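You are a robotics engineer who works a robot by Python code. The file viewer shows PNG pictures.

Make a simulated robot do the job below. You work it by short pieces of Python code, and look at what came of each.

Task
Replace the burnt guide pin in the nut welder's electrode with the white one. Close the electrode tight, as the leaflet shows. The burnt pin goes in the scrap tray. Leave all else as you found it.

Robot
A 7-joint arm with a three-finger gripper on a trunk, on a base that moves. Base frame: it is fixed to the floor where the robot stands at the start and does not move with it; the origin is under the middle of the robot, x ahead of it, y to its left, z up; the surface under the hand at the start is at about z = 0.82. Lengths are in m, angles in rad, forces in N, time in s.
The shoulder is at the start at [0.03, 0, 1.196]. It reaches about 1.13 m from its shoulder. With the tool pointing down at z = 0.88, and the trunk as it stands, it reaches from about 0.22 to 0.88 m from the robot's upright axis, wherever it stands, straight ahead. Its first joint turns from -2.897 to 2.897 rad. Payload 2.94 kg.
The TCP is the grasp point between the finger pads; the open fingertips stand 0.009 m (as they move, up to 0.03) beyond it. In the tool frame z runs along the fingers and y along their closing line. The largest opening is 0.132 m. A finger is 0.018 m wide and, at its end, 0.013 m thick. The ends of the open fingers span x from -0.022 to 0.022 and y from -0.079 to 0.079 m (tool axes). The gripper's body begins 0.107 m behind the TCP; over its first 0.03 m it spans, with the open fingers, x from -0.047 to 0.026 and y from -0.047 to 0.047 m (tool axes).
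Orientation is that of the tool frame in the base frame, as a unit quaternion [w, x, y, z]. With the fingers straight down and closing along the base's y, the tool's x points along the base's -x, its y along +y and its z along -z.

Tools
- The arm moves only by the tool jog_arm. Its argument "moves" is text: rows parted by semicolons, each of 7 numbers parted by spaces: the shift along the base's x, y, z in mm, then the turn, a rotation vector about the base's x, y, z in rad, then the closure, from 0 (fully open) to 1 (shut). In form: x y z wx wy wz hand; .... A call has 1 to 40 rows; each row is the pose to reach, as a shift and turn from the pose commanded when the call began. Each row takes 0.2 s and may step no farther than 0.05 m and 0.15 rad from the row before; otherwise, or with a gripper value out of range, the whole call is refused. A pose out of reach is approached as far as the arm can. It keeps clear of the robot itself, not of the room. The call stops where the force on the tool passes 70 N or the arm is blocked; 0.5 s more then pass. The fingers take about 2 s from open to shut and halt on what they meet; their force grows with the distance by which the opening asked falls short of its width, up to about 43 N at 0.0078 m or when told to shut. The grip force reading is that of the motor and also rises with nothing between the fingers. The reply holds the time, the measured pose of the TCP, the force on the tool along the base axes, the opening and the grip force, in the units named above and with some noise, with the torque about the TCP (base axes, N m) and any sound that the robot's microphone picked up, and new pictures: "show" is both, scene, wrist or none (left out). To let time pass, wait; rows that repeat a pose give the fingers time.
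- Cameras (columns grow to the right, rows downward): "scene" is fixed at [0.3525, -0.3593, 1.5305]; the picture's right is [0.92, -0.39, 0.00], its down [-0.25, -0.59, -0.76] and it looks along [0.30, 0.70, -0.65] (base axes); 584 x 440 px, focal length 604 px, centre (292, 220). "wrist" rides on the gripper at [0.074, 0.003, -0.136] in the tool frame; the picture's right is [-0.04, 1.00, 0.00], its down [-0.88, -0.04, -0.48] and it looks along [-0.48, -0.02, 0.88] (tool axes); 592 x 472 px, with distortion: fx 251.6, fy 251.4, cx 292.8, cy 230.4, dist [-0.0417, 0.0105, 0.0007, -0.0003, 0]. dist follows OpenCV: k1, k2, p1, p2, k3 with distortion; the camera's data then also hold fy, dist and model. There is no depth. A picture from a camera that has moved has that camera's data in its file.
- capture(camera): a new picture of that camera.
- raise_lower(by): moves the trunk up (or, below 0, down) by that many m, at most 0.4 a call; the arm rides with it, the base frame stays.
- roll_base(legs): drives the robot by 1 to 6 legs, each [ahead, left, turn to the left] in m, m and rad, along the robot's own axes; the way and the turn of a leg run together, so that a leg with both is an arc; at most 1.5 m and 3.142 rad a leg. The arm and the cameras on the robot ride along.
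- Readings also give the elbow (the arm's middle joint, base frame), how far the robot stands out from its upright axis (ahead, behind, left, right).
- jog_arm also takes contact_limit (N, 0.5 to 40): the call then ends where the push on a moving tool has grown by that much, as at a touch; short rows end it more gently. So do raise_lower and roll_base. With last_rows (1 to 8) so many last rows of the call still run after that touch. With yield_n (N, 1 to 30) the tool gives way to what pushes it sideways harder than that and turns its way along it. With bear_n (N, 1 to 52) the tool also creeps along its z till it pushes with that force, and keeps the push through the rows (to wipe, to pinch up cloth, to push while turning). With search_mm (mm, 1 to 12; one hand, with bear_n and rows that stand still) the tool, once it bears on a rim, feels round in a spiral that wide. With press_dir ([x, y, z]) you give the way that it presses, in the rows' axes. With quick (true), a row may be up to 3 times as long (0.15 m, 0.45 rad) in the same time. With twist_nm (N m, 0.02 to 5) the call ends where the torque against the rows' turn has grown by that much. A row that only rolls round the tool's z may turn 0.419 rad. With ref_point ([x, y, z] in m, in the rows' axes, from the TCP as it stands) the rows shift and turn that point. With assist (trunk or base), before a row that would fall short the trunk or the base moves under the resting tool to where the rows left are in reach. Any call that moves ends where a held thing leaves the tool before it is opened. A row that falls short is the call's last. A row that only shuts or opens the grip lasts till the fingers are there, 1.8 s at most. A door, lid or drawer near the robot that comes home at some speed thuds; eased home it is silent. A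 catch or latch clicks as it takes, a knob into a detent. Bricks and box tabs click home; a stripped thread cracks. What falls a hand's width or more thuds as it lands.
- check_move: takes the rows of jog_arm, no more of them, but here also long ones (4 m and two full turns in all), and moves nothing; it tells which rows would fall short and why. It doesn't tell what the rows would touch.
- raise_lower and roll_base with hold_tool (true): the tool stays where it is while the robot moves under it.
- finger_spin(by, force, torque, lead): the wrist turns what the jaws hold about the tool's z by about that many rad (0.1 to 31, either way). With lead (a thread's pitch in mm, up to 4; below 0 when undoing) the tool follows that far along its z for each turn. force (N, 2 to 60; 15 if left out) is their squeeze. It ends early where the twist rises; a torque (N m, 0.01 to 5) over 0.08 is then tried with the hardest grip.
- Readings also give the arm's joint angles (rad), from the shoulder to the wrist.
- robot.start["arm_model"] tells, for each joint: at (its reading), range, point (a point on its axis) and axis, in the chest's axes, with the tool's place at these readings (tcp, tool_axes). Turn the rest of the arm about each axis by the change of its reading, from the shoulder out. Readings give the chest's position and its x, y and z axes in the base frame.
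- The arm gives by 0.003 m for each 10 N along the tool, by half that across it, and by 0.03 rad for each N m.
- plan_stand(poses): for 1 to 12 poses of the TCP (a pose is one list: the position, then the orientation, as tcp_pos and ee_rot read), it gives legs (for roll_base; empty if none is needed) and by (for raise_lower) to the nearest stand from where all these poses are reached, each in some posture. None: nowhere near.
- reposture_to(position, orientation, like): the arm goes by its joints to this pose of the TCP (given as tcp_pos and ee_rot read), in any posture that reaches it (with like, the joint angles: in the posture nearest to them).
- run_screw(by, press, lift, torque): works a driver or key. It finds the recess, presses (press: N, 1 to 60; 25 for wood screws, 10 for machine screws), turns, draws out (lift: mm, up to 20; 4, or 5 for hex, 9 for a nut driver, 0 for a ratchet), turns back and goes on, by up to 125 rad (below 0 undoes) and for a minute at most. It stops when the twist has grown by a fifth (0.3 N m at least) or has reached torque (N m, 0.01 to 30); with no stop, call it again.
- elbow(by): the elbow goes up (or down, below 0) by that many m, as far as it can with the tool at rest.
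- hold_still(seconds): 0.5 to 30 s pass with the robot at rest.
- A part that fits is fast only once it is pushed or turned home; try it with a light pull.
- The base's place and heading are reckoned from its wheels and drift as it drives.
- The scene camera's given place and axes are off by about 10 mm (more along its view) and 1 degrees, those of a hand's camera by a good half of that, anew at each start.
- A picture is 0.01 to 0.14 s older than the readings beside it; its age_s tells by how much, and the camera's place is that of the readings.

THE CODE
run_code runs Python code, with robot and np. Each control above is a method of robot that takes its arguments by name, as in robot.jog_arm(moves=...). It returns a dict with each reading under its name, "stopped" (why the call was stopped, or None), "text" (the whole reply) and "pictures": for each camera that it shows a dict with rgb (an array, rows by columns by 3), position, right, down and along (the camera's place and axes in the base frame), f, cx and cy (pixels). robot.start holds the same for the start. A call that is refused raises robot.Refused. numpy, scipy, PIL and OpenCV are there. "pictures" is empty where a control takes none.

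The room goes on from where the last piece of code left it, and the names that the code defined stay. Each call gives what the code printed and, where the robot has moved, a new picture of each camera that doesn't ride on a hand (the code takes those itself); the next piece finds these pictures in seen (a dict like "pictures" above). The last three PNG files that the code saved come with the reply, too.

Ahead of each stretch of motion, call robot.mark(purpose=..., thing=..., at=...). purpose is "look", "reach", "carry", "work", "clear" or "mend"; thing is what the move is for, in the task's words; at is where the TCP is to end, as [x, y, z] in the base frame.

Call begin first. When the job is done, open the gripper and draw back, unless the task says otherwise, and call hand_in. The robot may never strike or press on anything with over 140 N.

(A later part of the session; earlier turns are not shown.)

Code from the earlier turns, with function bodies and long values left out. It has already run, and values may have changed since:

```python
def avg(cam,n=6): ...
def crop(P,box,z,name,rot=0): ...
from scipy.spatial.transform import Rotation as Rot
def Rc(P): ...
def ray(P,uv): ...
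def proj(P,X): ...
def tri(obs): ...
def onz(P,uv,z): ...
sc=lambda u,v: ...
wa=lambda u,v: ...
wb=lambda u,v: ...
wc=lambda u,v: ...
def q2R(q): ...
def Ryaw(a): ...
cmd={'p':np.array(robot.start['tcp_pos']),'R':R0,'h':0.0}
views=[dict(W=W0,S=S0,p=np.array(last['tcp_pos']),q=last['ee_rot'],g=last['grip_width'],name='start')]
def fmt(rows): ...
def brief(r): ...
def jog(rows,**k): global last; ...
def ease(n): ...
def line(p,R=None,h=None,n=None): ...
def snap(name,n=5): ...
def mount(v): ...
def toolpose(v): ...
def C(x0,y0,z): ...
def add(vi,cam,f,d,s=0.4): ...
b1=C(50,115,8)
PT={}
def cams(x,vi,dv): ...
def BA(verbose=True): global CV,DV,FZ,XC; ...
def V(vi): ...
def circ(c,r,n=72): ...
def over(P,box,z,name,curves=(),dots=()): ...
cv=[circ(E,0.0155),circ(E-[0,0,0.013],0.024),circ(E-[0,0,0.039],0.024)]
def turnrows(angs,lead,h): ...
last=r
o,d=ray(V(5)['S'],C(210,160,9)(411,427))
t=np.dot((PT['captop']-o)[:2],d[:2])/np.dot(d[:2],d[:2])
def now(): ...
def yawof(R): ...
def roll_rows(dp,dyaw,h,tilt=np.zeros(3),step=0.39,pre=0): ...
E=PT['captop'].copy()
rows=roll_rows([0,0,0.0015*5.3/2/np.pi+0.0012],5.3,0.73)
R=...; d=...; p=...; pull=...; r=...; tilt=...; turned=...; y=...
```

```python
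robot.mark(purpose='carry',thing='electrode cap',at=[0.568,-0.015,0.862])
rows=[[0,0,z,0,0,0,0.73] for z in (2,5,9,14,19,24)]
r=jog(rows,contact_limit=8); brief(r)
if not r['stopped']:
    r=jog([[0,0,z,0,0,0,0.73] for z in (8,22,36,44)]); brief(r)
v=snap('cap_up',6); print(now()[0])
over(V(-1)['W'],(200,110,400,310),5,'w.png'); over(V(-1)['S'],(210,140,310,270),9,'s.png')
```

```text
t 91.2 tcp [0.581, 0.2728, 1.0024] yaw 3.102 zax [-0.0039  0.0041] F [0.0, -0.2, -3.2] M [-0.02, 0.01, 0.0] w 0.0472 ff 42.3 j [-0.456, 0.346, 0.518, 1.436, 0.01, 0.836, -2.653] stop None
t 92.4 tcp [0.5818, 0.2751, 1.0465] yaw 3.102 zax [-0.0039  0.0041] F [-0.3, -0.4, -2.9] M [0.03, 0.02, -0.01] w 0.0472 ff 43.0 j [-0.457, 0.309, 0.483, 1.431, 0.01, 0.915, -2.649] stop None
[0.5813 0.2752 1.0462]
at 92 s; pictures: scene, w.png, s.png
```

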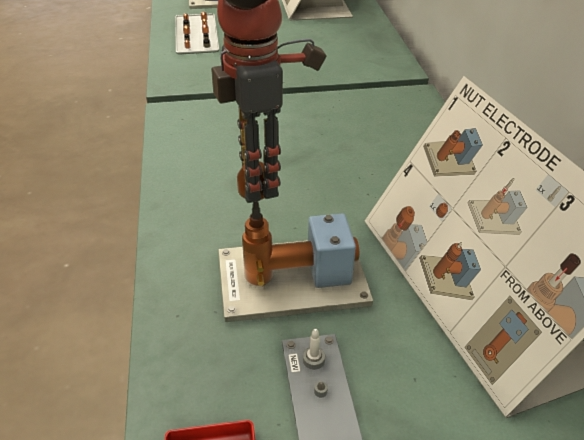

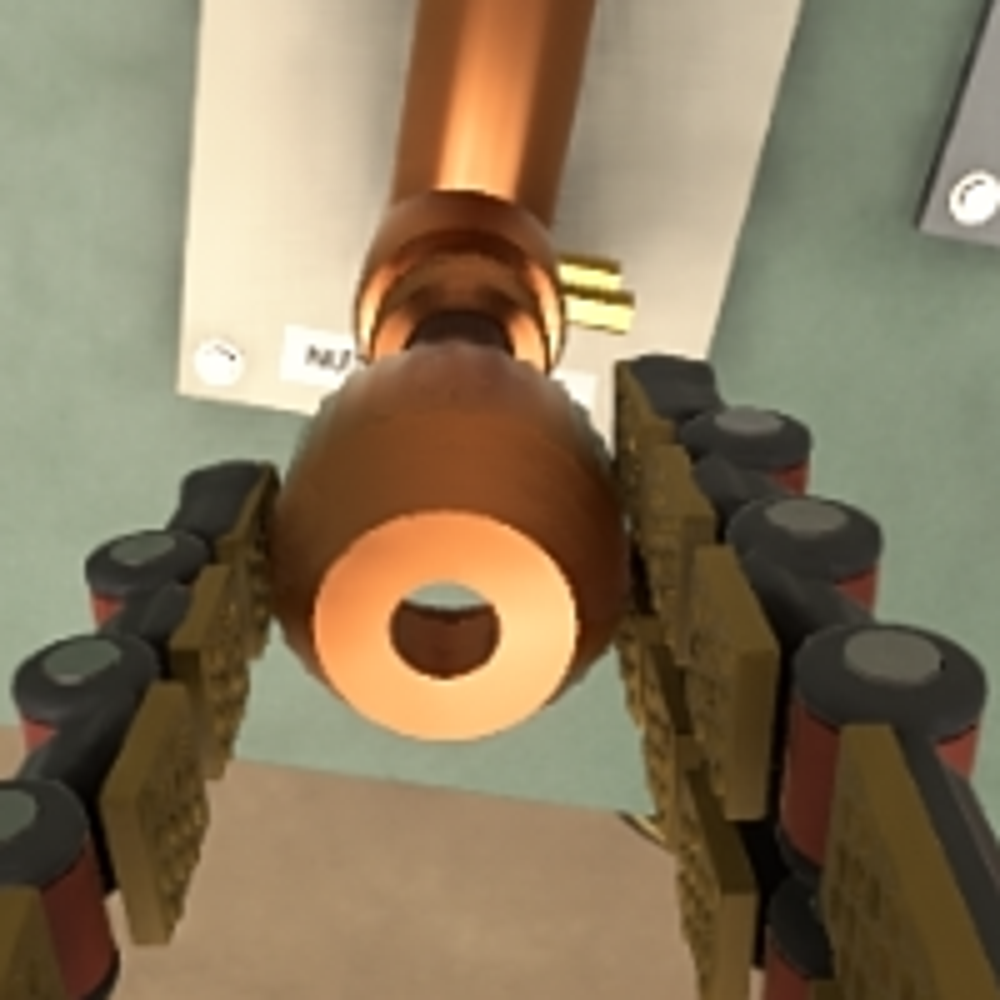

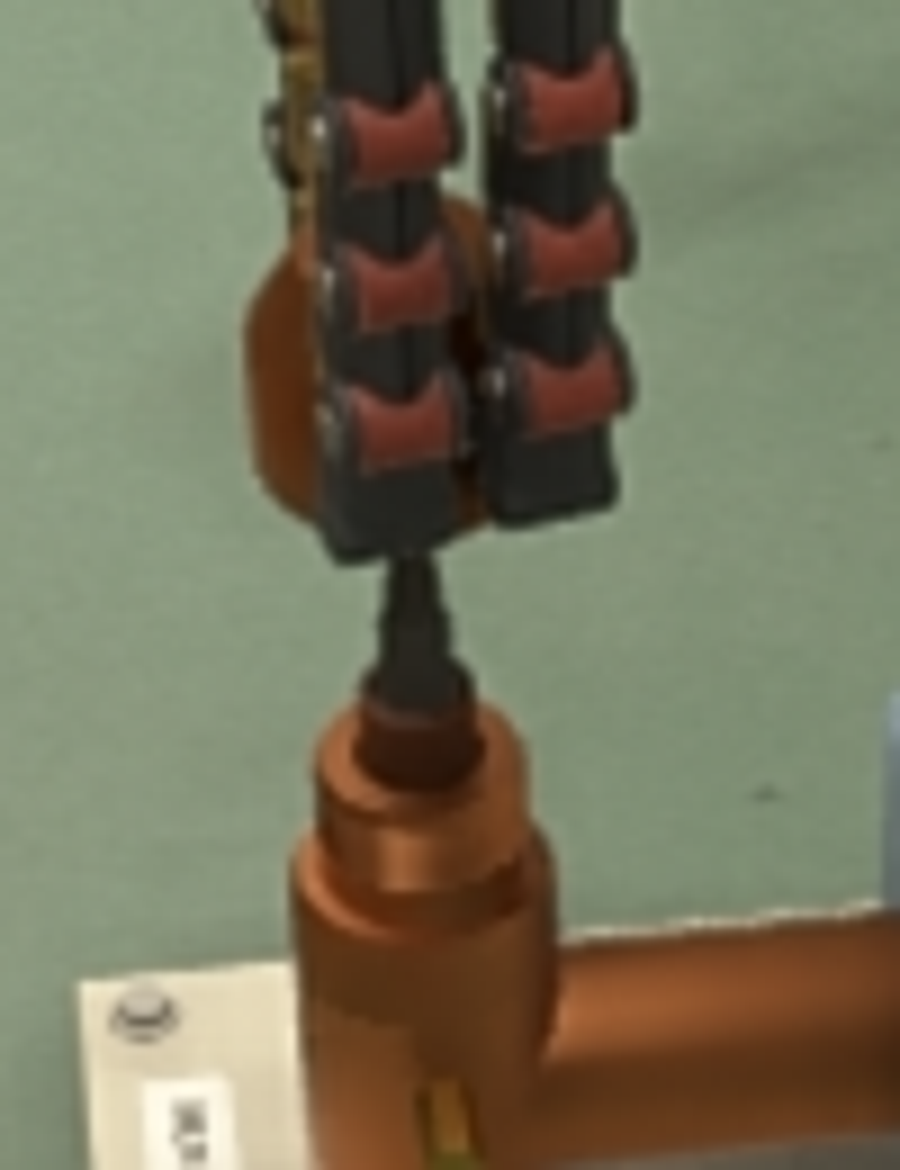

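```python
from math import comb
def path_rows(ctrl,yaw=None,h=None,vmax=0.04,hspan=(0,0.6),yspan=(0,0.85),n=None):
    p,R=now(); y0=yawof(R); h0=cmd['h']; h=h0 if h is None else h
    P=np.array([p]+[np.array(c,float) for c in ctrl]); m=len(P)-1
    t=np.linspace(0,1,400); B=sum(comb(m,i)*((1-t)**(m-i)*t**i)[:,None]*P[i] for i in range(m+1))
    L=np.r_[0,np.cumsum(np.linalg.norm(np.diff(B,axis=0),axis=1))]
    dy=0 if yaw is None else yaw-y0
    tilt=np.zeros(3) if yaw is None else (Ryaw(y0)*R.inv()).as_rotvec()
    if n is None: n=int(max(3,np.ceil(L[-1]/vmax)+3,np.ceil(abs(dy)/0.135/(yspan[1]-yspan[0]))))
    w=np.ones(n)
    if n>=6: w[:2]=[0.35,0.75]; w[-3:]=[0.75,0.45,0.2]
    elif n>=3: w[0]=0.6; w[-1]=0.4
    s=np.cumsum(w)/w.sum(); rows=[]
    for i,k in enumerate(s):
        X=np.array([np.interp(k*L[-1],L,B[:,j]) for j in range(3)]); u=(i+1)/n
        ky=np.clip((u-yspan[0])/(yspan[1]-yspan[0]),0,1); kh=np.clip((u-hspan[0])/(hspan[1]-hspan[0]),0,1)
        rv=(Rot.from_rotvec([0,0,dy*ky])*Rot.from_rotvec(tilt*ky)).as_rotvec()
        rows.append([*((X-p)*1000),*rv,h0+(h-h0)*kh])
    return rows
YW=1.318
CAP=np.array([0.5677,-0.0145])
rows=path_rows([[0.575,0.12,1.06],[*CAP,1.05],[*CAP,0.98],[*CAP,0.872]],YW)
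print(np.array(rows)[:,:3]/1000+now()[0]); print(robot.check_move(moves=fmt(rows))['text'])
r=jog(rows); brief(r); print(now()[0])
v=snap('cap_over_plate',6)
over(V(-1)['W'],(0,0,592,472),2,'w.png',[circ([*CAP,0.8278],0.024)],list(PT.values())); over(V(-1)['S'],(230,190,285,260),16,'s.png')
```

```text
[[ 0.5809  0.2646  1.0471]
 [ 0.5799  0.2418  1.0488]
 [ 0.5786  0.2114  1.0503]
 [ 0.5773  0.1809  1.0508]
 [ 0.5759  0.1505  1.0501]
 [ 0.5744  0.1201  1.0477]
 [ 0.573   0.0901  1.0429]
 [ 0.5716  0.0608  1.0347]
 [ 0.5702  0.0335  1.0213]
 [ 0.569   0.011   1.001 ]
 [ 0.5683 -0.0038  0.9745]
 [ 0.5679 -0.0112  0.945 ]
 [ 0.5677 -0.0139  0.9147]
 [ 0.5677 -0.0144  0.8918]
 [ 0.5677 -0.0145  0.8781]
 [ 0.5677 -0.0145  0.872 ]]
every row is in reach
t 95.9 tcp [0.5689, -0.0153, 0.8723] yaw 1.315 zax [-0.006  -0.0021] F [0.8, 0.7, -3.2] M [0.02, 0.02, 0.04] w 0.0472 ff 42.8 j [0.03, 0.358, 0.691, 1.573, -0.002, 0.522, -1.344] stop None
[ 0.5683 -0.015   0.8723]
at 96 s; pictures: scene, w.png, s.png
```

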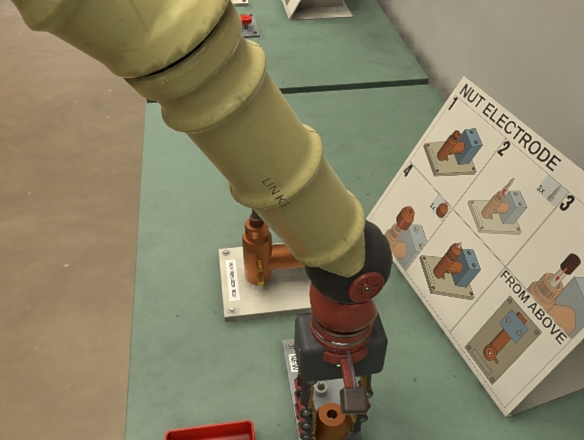

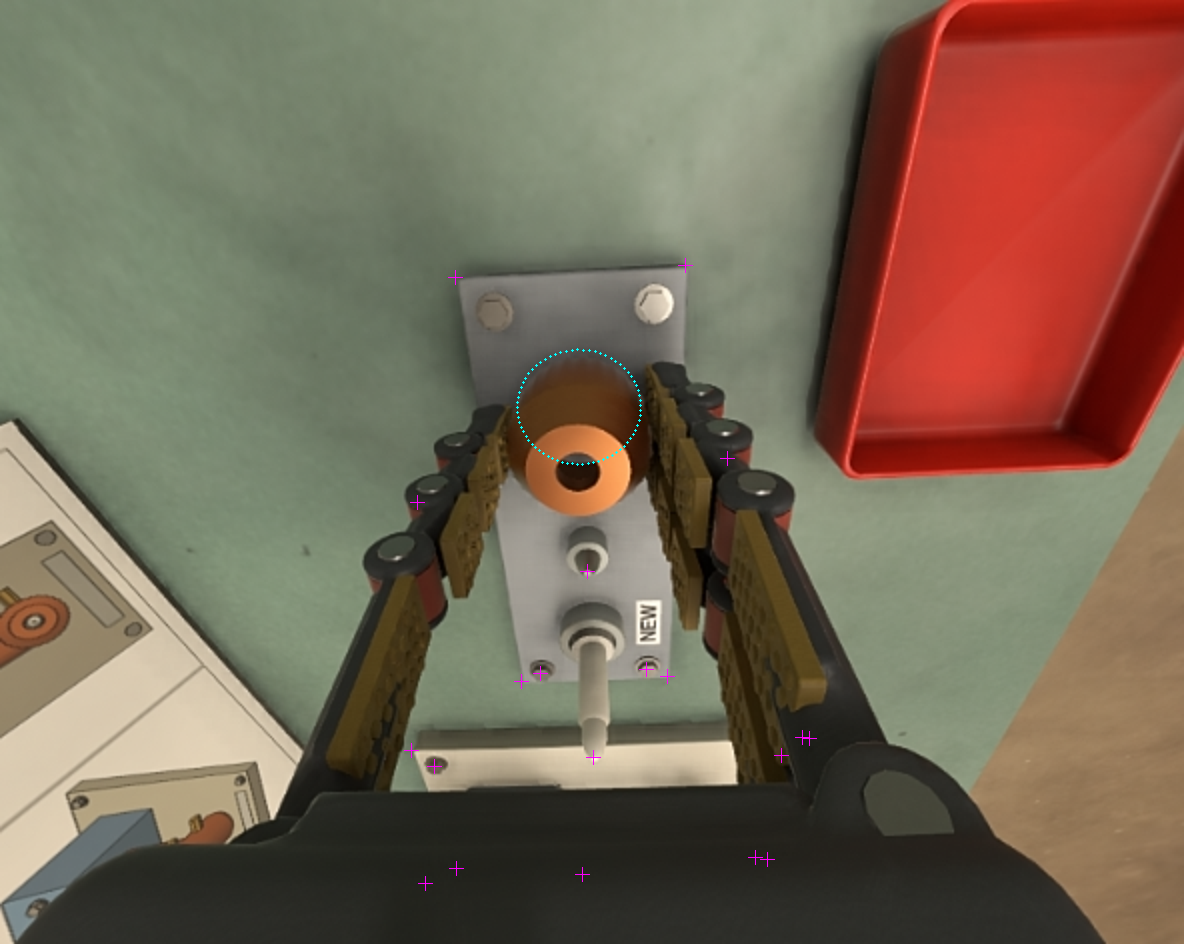

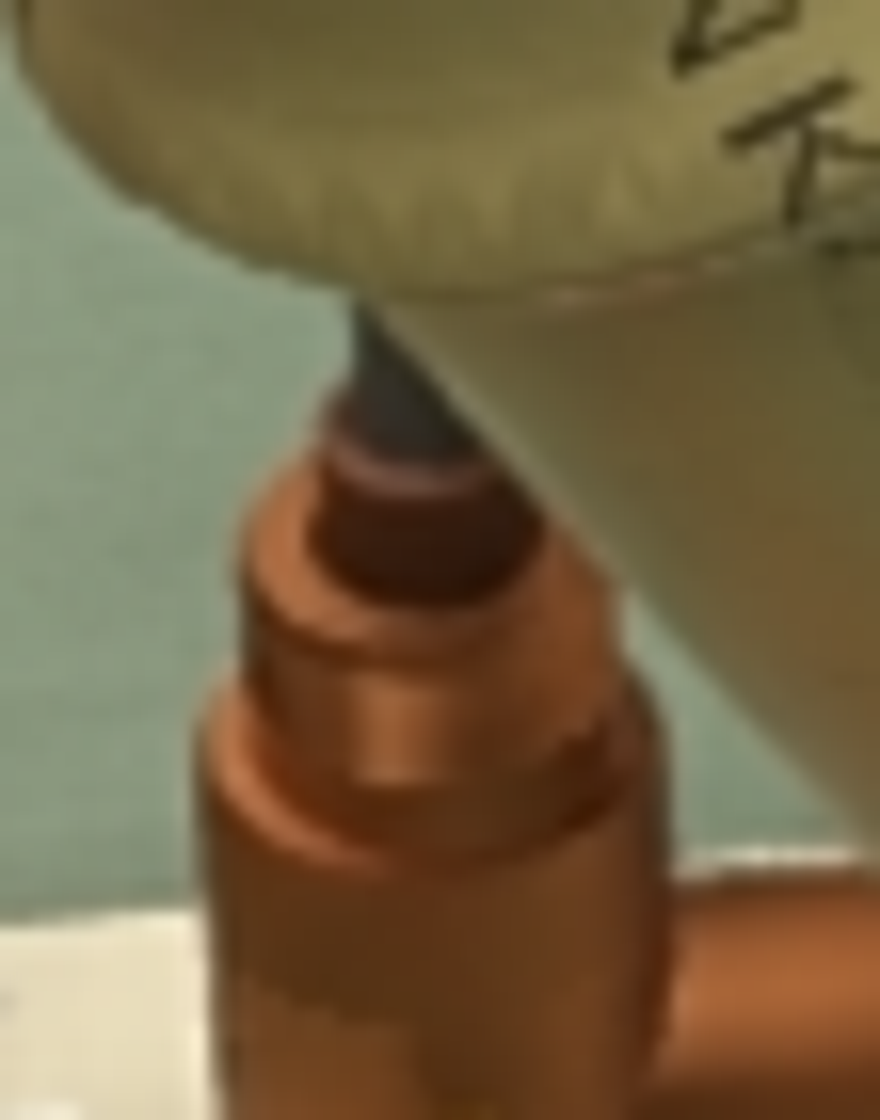

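```python
r=jog([[0,0,-z,0,0,0,0.73] for z in (3,5.5,7.5,9,10.5,12,13.5,15,16.5)],contact_limit=4); brief(r); print(now()[0])
v=snap('cap_down',6); print(len(views))
crop(views[-1]['W'],(195,120,385,400),6,'a.png')
```

```text
t 97.5 tcp [0.5697, -0.0148, 0.8638] yaw 1.317 zax [-0.006  -0.0021] F [-0.1, 0.4, -3.2] M [0.01, 0.0, 0.02] w 0.0472 ff 42.8 j [0.03, 0.368, 0.695, 1.567, -0.002, 0.511, -1.344] stop stopped in row 5: the force on the tool changed by as much as was asked; the commanded pose now lies on the row's line, as far along as the tool got
[ 0.5689 -0.0148  0.8637]
10
at 97 s; pictures: scene, a.png
```

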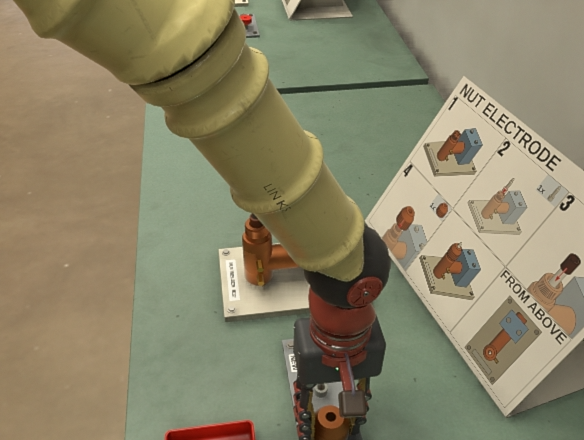

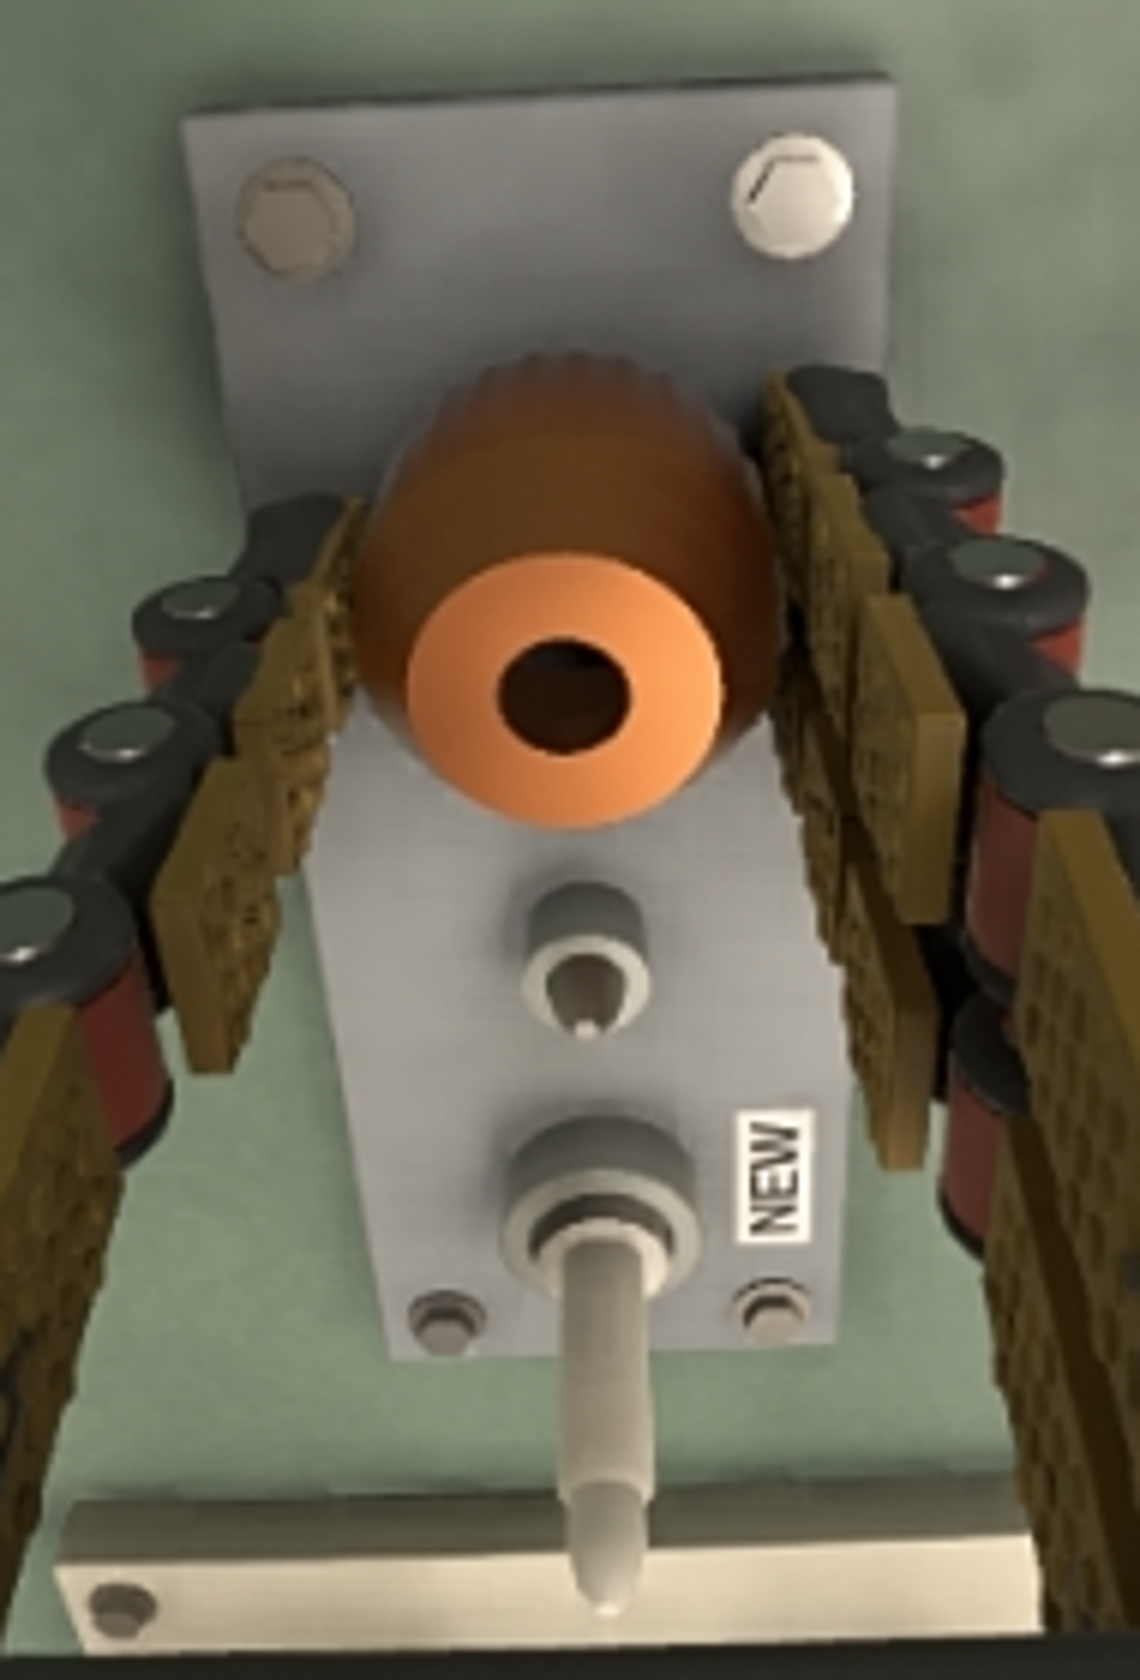

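```python
f9=C(195,120,6)
add(9,'W',f9,{'n_br':(182,121),'n_fr':(896,84),'n_bl':(391,1362),'n_fl':(834,1344),'nb_bl':(445,1334),'nb_fl':(773,1320),'c_br':(54,1566)})
add(9,'W',f9,{'newtip':(607,1598),'pegtip':(585,1026)},0.9)
add(9,'W',f9,{'pegsh':(586,984),'holder':(602,1233)},0.4)
add(5,'W',C(40,65,8),{'pegsh':(338,706),'holder':(728,836)},0.4)
add(4,'W',C(395,80,7),{'pegsh':(763,573),'holder':(458,497)},0.5)
add(2,'W',C(245,250,10),{'pegsh':(567,727),'holder':(654,468)},0.5)
add(1,'W',b1,{'pegsh':(716,463),'holder':(1002,519)},0.4)
add(0,'S',sc,{'pegsh':(667,1211),'holder':(624,1034)},0.4)
BA(); print(DV)
E=PT['captop'].copy(); e=E[:2]
def zat(P,uv,xy):
    o,d=ray(P,uv); t=np.dot(np.array(xy)-o[:2],d[:2])/np.dot(d[:2],d[:2]); return o+t*d
cv=[circ([*e,0.963],0.009),circ([*e,0.951],0.017),circ([*e,0.951],0.0102),circ([*e,0.929],0.0215),circ([*e,0.975],0.006)]
over(V(7)['S'],(235,190,280,255),20,'s.png',cv)
N=PT['holder']; G=PT['pegsh']
cv=[circ(G,0.009),circ(G,0.0057),circ(N,0.0155),circ(N,0.011),circ([*N[:2],0.843],0.009),circ([*N[:2],0.879],0.0062)]
over(V(9)['W'],(260,255,330,395),11,'a.png',cv)
over(V(0)['S'],(295,320,340,405),16,'b.png',cv)
```

```text
res 5 W b_fl [-0.9668 -0.1592]
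cost 46.72584213376626 229
[ 0.0083 -0.0107  0.0024 -0.0066 -0.0034  0.0017  0.003   0.0032 -0.0002  0.0026 -0.0072  0.0034  0.0086]
[0.0024 0.0024 0.0046 0.0034 0.0023 0.0024 0.0004 0.0003 0.0041 0.001  0.0012 0.0017 0.0002]
finger [1] [0.0276 0.0008] [0.0041 0.0003]
b_br [0.7183 0.1734 0.8361] [0.0007 0.0007 0.0041]
b_fl [0.5503 0.3475 0.8362] [0.0004 0.0005 0.0041]
b_fr [0.5191 0.225  0.8362] [0.0003 0.0004 0.0041]
bb_l [0.6986 0.2698 0.9233] [0.0005 0.0004 0.0041]
bb_r [0.6863 0.2212 0.9232] [0.0006 0.0005 0.0041]
c_bl [0.7648 0.3045 0.8328] [0.0005 0.0005 0.0041]
c_br [0.7271 0.1594 0.8328] [0.0005 0.0004 0.0041]
c_fl [0.5421 0.3622 0.8328] [0.0004 0.0004 0.0041]
c_fr [0.5045 0.2172 0.8328] [0.0003 0.0004 0.0041]
captop [0.5811 0.2745 0.971 ] [0.0003 0.0003 0.0041]
holder [0.5974 0.0956 0.8372] [0.0003 0.0004 0.0041]
leaf_l [0.8102 0.3402 0.825 ] [0.001  0.0006 0.0043]
n_bl [0.646  0.128  0.8268] [0.0003 0.0003 0.0041]
n_br [ 0.5936 -0.0753  0.8268] [0.0005 0.0005 0.0041]
n_fl [0.5697 0.1476 0.8268] [0.0003 0.0003 0.0041]
n_fr [ 0.5173 -0.0556  0.8268] [0.0005 0.0004 0.0041]
nb_bl [0.6322 0.1191 0.8306] [0.0003 0.0004 0.0041]
nb_fl [0.5779 0.1332 0.8306] [0.0003 0.0003 0.0041]
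newtip [0.5972 0.096  0.8941] [0.0004 0.0005 0.0041]
pegsh [0.5842 0.0456 0.8389] [0.0004 0.0004 0.0041]
pegtip [0.5841 0.0457 0.8471] [0.0005 0.0006 0.0041]
spot1 [0.4973 0.2423 0.8194] [0.0003 0.0004 0.0041]
spot2 [0.6884 0.375  0.8194] [0.0005 0.0005 0.0041]
spot3 [0.5151 0.0272 0.8194] [0.0004 0.0006 0.0041]
spot4 [0.6518 0.0083 0.8194] [0.0005 0.0006 0.0041]
tip [0.5811 0.2745 0.9899] [0.0005 0.0004 0.0041]
{0: array([ 0.0002, -0.0002,  0.0002, -0.0011, -0.0014, -0.0006]), 1: array([-0.0001, -0.0001, -0.0002,  0.0001,  0.0008,  0.0004]), 2: array([ 0.0002,  0.0006,  0.    ,  0.0009, -0.0005,  0.0001]), 4: array([-0.0001,  0.0001,  0.    ,  0.0004,  0.    , -0.0021]), 5: array([-0.0002, -0.0003, -0.0006,  0.0003,  0.0004,  0.0017]), 9: array([-0.    , -0.    ,  0.0003,  0.0007, -0.0001,  0.    ])}
at 97 s; pictures: s.png, a.png, b.png
```

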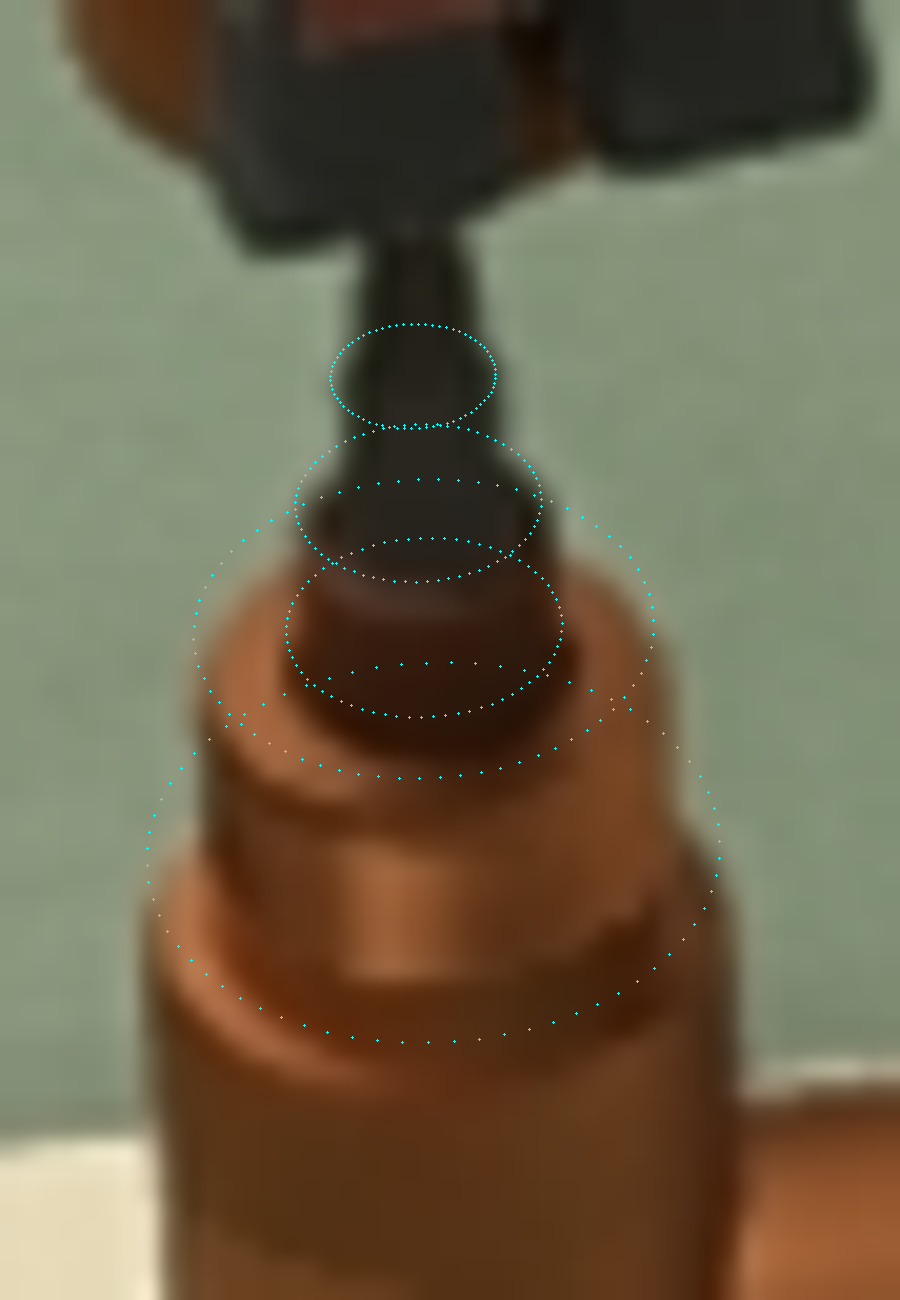

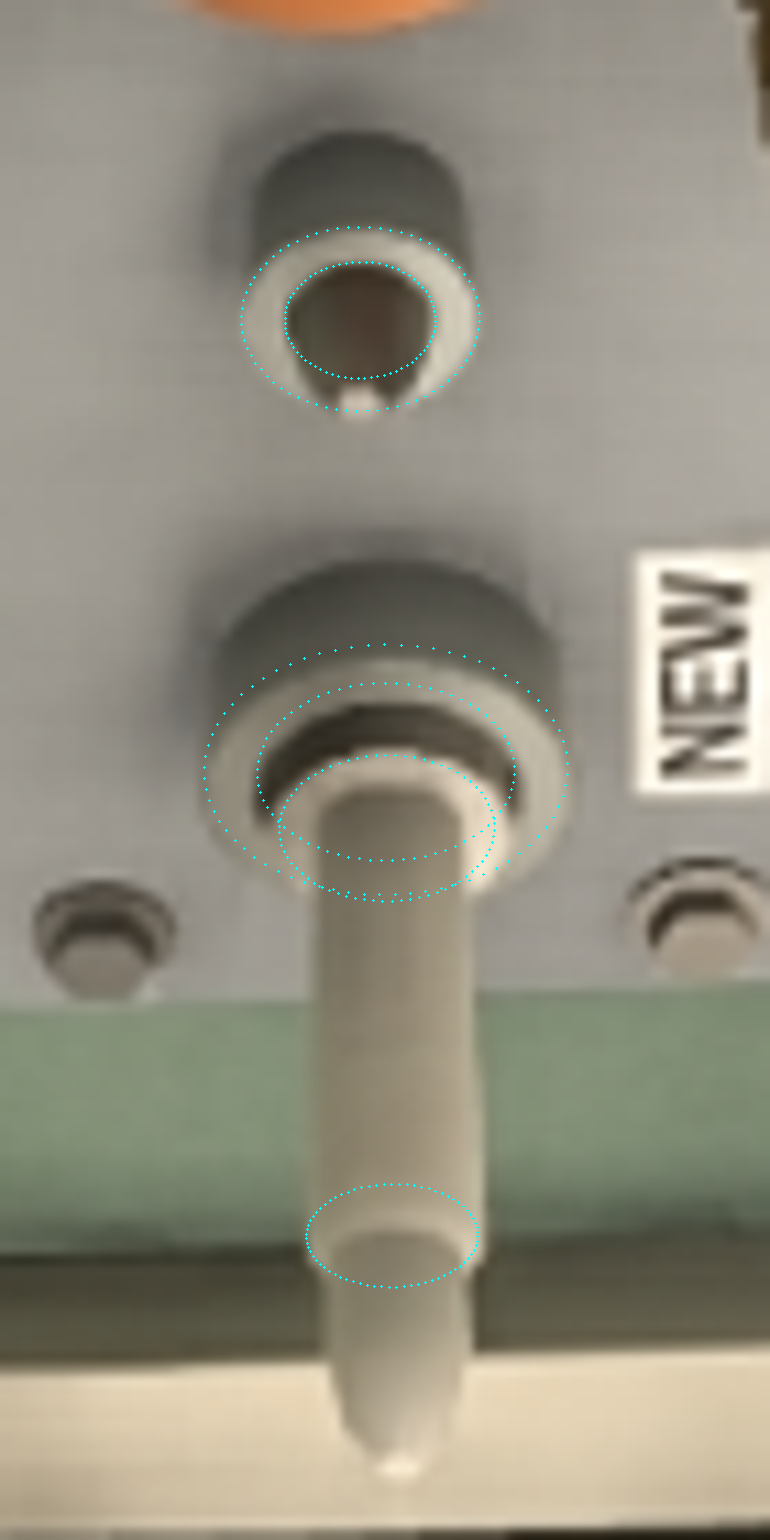

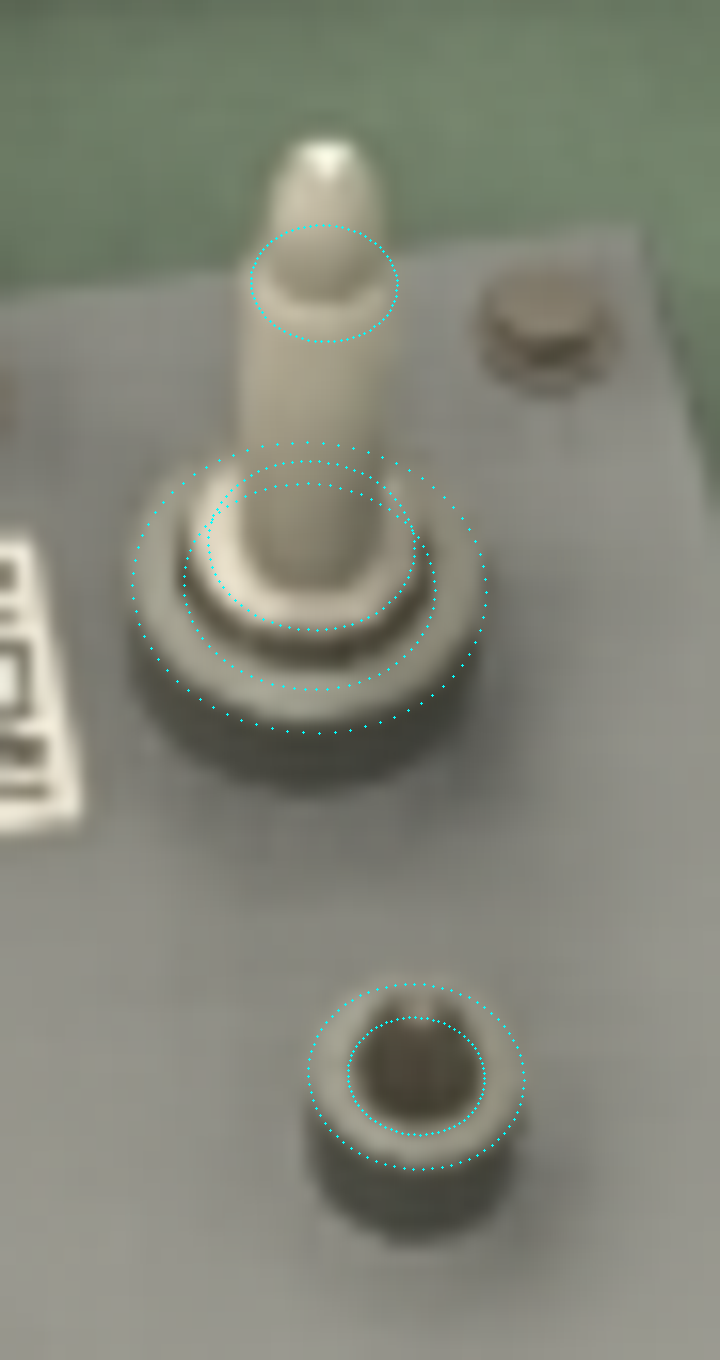

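```python
robot.mark(purpose='clear',thing='electrode cap',at=[0.569,-0.015,0.93])
r=jog([[0,0,-0.8,0,0,0,0.73],[0,0,-0.8,0,0,0,0.52]]); brief(r)
CAPP=now()[0]; print(CAPP)
v=snap('cap_released',4); crop(v['W'],(220,150,360,290),6,'a.png')
robot.mark(purpose='reach',thing='insulating sleeve',at=[*e,0.979])
rows=path_rows([[*CAPP[:2],0.99],[0.572,0.03,1.07],[*e,1.10],[*e,1.07],[*e,1.04],[*e,0.985]],YW,0.72,hspan=(0.25,0.7))
print(np.array(rows)[:,:3]/1000+now()[0]); print(robot.check_move(moves=fmt(rows))['text'])
r=jog(rows); brief(r); print(now()[0])
v=snap('at_sleeve',8)
def fingers(c,g,zt):
    out=[]
    for xs,sg in(((-0.009,0.009),-1),((0.004,0.022),1),((-0.022,-0.004),1)):
        for x in xs: out.append(c['p']+c['R'].apply([x,sg*g/2,zt]))
    return out
cvE=[circ([*e,0.9595],0.0095),circ([*e,0.9475],0.017),circ([*e,0.9245],0.0215)]
c=V(-1); fd=fingers(c,v['g'],0.031)
over(c['W'],(225,150,355,280),9,'w.png',cvE,fd); over(c['S'],(220,175,295,260),13,'s.png',cvE,fd)
```

```text
t 98.3 tcp [0.5684, -0.0149, 0.8649] yaw 1.317 zax [-0.006  -0.0021] F [0.1, 0.1, -0.1] M [-0.03, -0.03, -0.02] w 0.0636 ff 0.0 j [0.03, 0.372, 0.695, 1.564, -0.003, 0.513, -1.342] stop None
[ 0.5686 -0.0144  0.8647]
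[[ 0.5686 -0.0142  0.8777]
 [ 0.5688 -0.0117  0.9053]
 [ 0.5693 -0.0026  0.9412]
 [ 0.5702  0.0146  0.9738]
 [ 0.5713  0.0391  1.0014]
 [ 0.5727  0.0687  1.0237]
 [ 0.5741  0.1014  1.041 ]
 [ 0.5756  0.136   1.0539]
 [ 0.5771  0.172   1.0625]
 [ 0.5786  0.2088  1.0661]
 [ 0.58    0.2453  1.0612]
 [ 0.581   0.2709  1.0365]
 [ 0.5811  0.2744  1.0091]
 [ 0.5811  0.2745  0.9924]
 [ 0.5811  0.2745  0.985 ]]
every row is in reach
t 101.8 tcp [0.581, 0.2728, 0.9831] yaw 1.315 zax [ 0.0037 -0.0048] F [-1.1, 0.1, -0.7] M [-0.04, 0.07, -0.01] w 0.036 ff 0.1 j [-0.461, 0.363, 0.534, 1.436, -0.007, 0.801, -0.848] stop None
[0.5809 0.2734 0.9834]
at 102 s; pictures: scene, a.png, w.png, s.png
```

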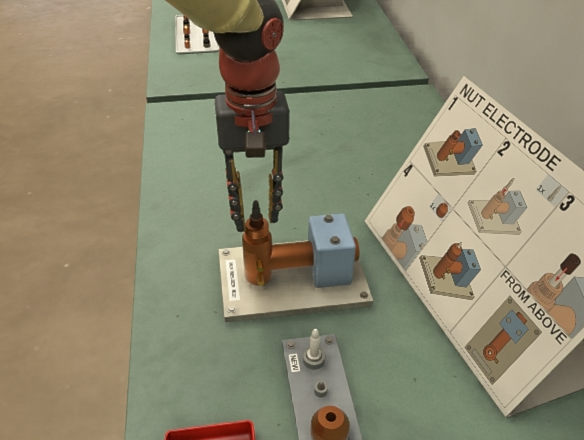

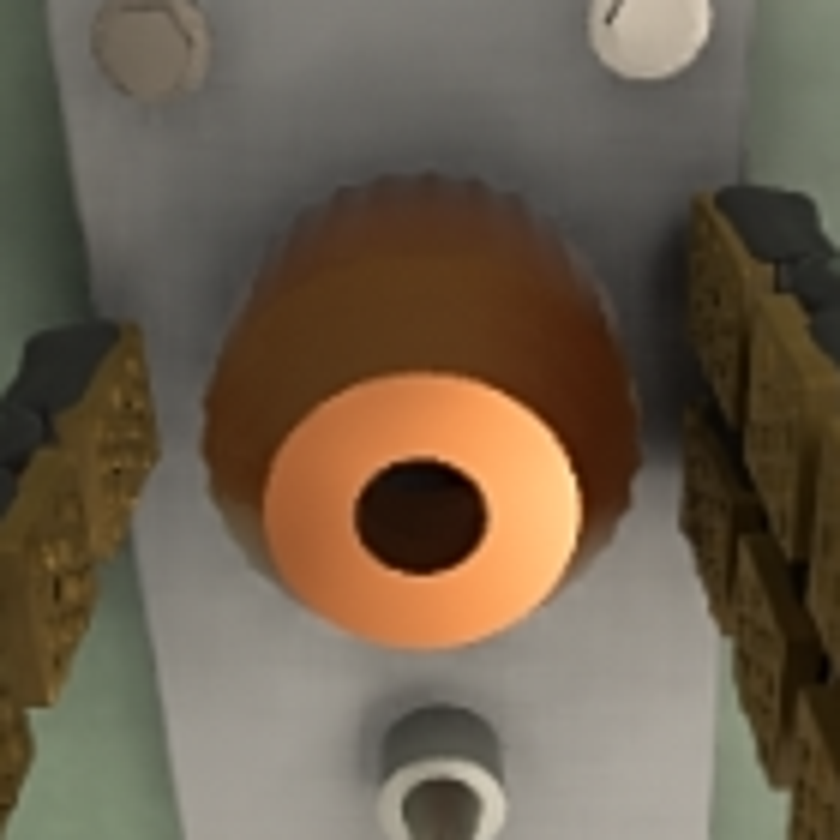

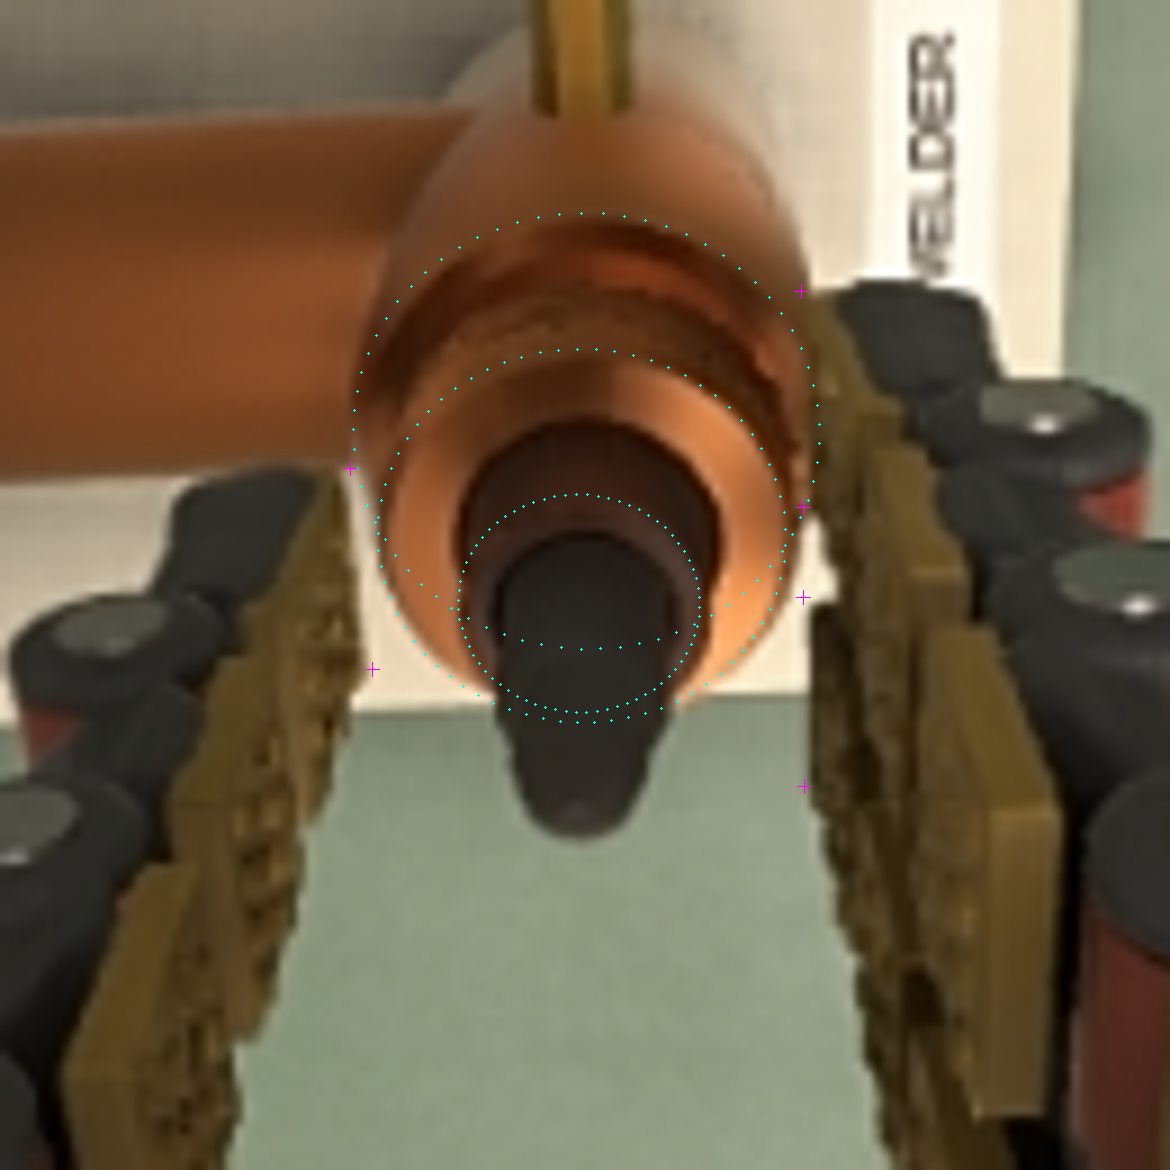

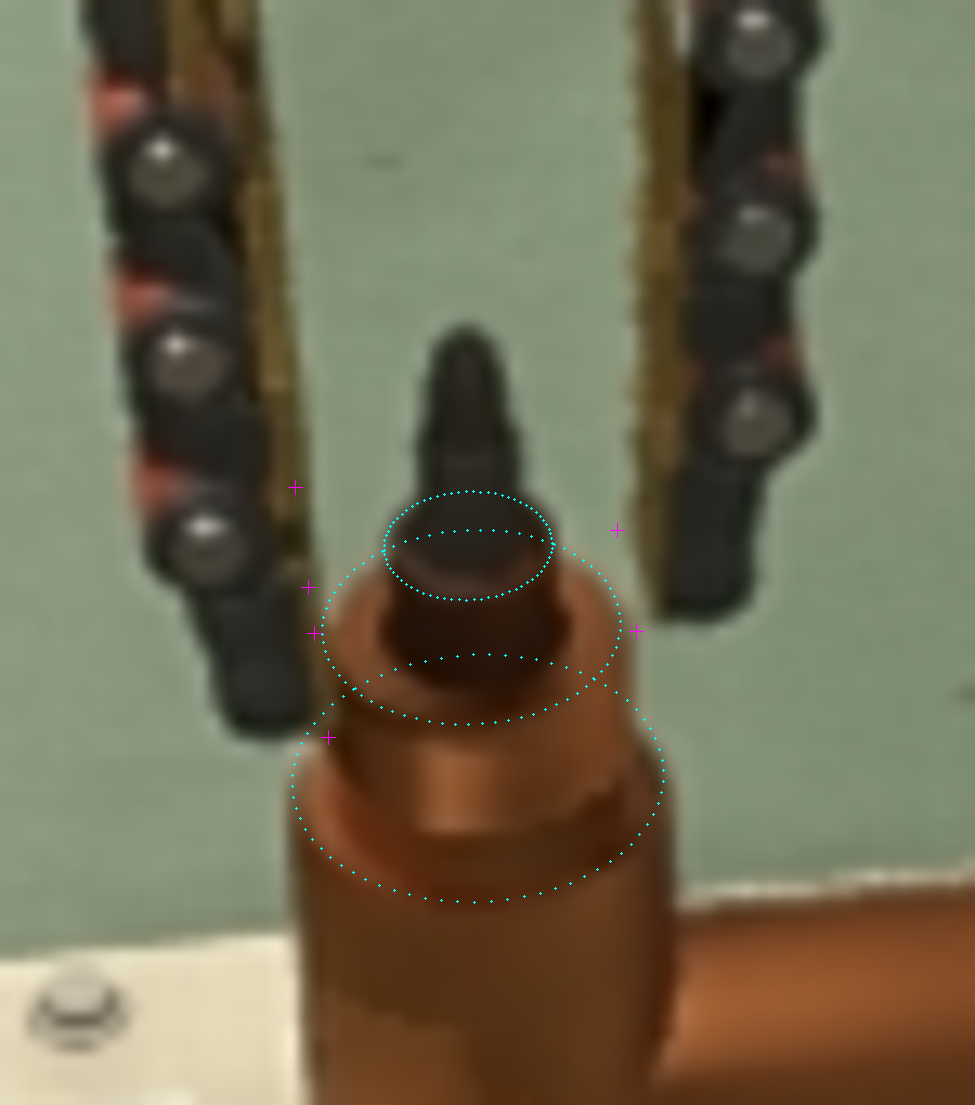

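```python
p,R=now(); d=(np.array([*e,0.9803])-p)*1000; print(d)
r=jog([[*d,0,0,0,0.77],[*d,0,0,0,0.895]]); brief(r); print(now()[0])
v=snap('sleeve_grip',8); c=V(-1); fd=fingers(c,v['g'],0.0305)
over(c['W'],(225,150,355,280),9,'w.png',cvE,fd); over(c['S'],(220,175,295,260),13,'s.png',cvE,fd)
```

```text
[ 0.2641  1.1143 -3.0533]
t 103.1 tcp [0.5817, 0.2743, 0.9803] yaw 1.314 zax [0.0072 0.0005] F [1.4, -1.0, -0.2] M [-0.05, -0.04, 0.01] w 0.0184 ff 20.3 j [-0.461, 0.365, 0.538, 1.438, -0.002, 0.789, -0.852] stop None
[0.5814 0.2746 0.9803]
at 103 s; pictures: scene, w.png, s.png
```

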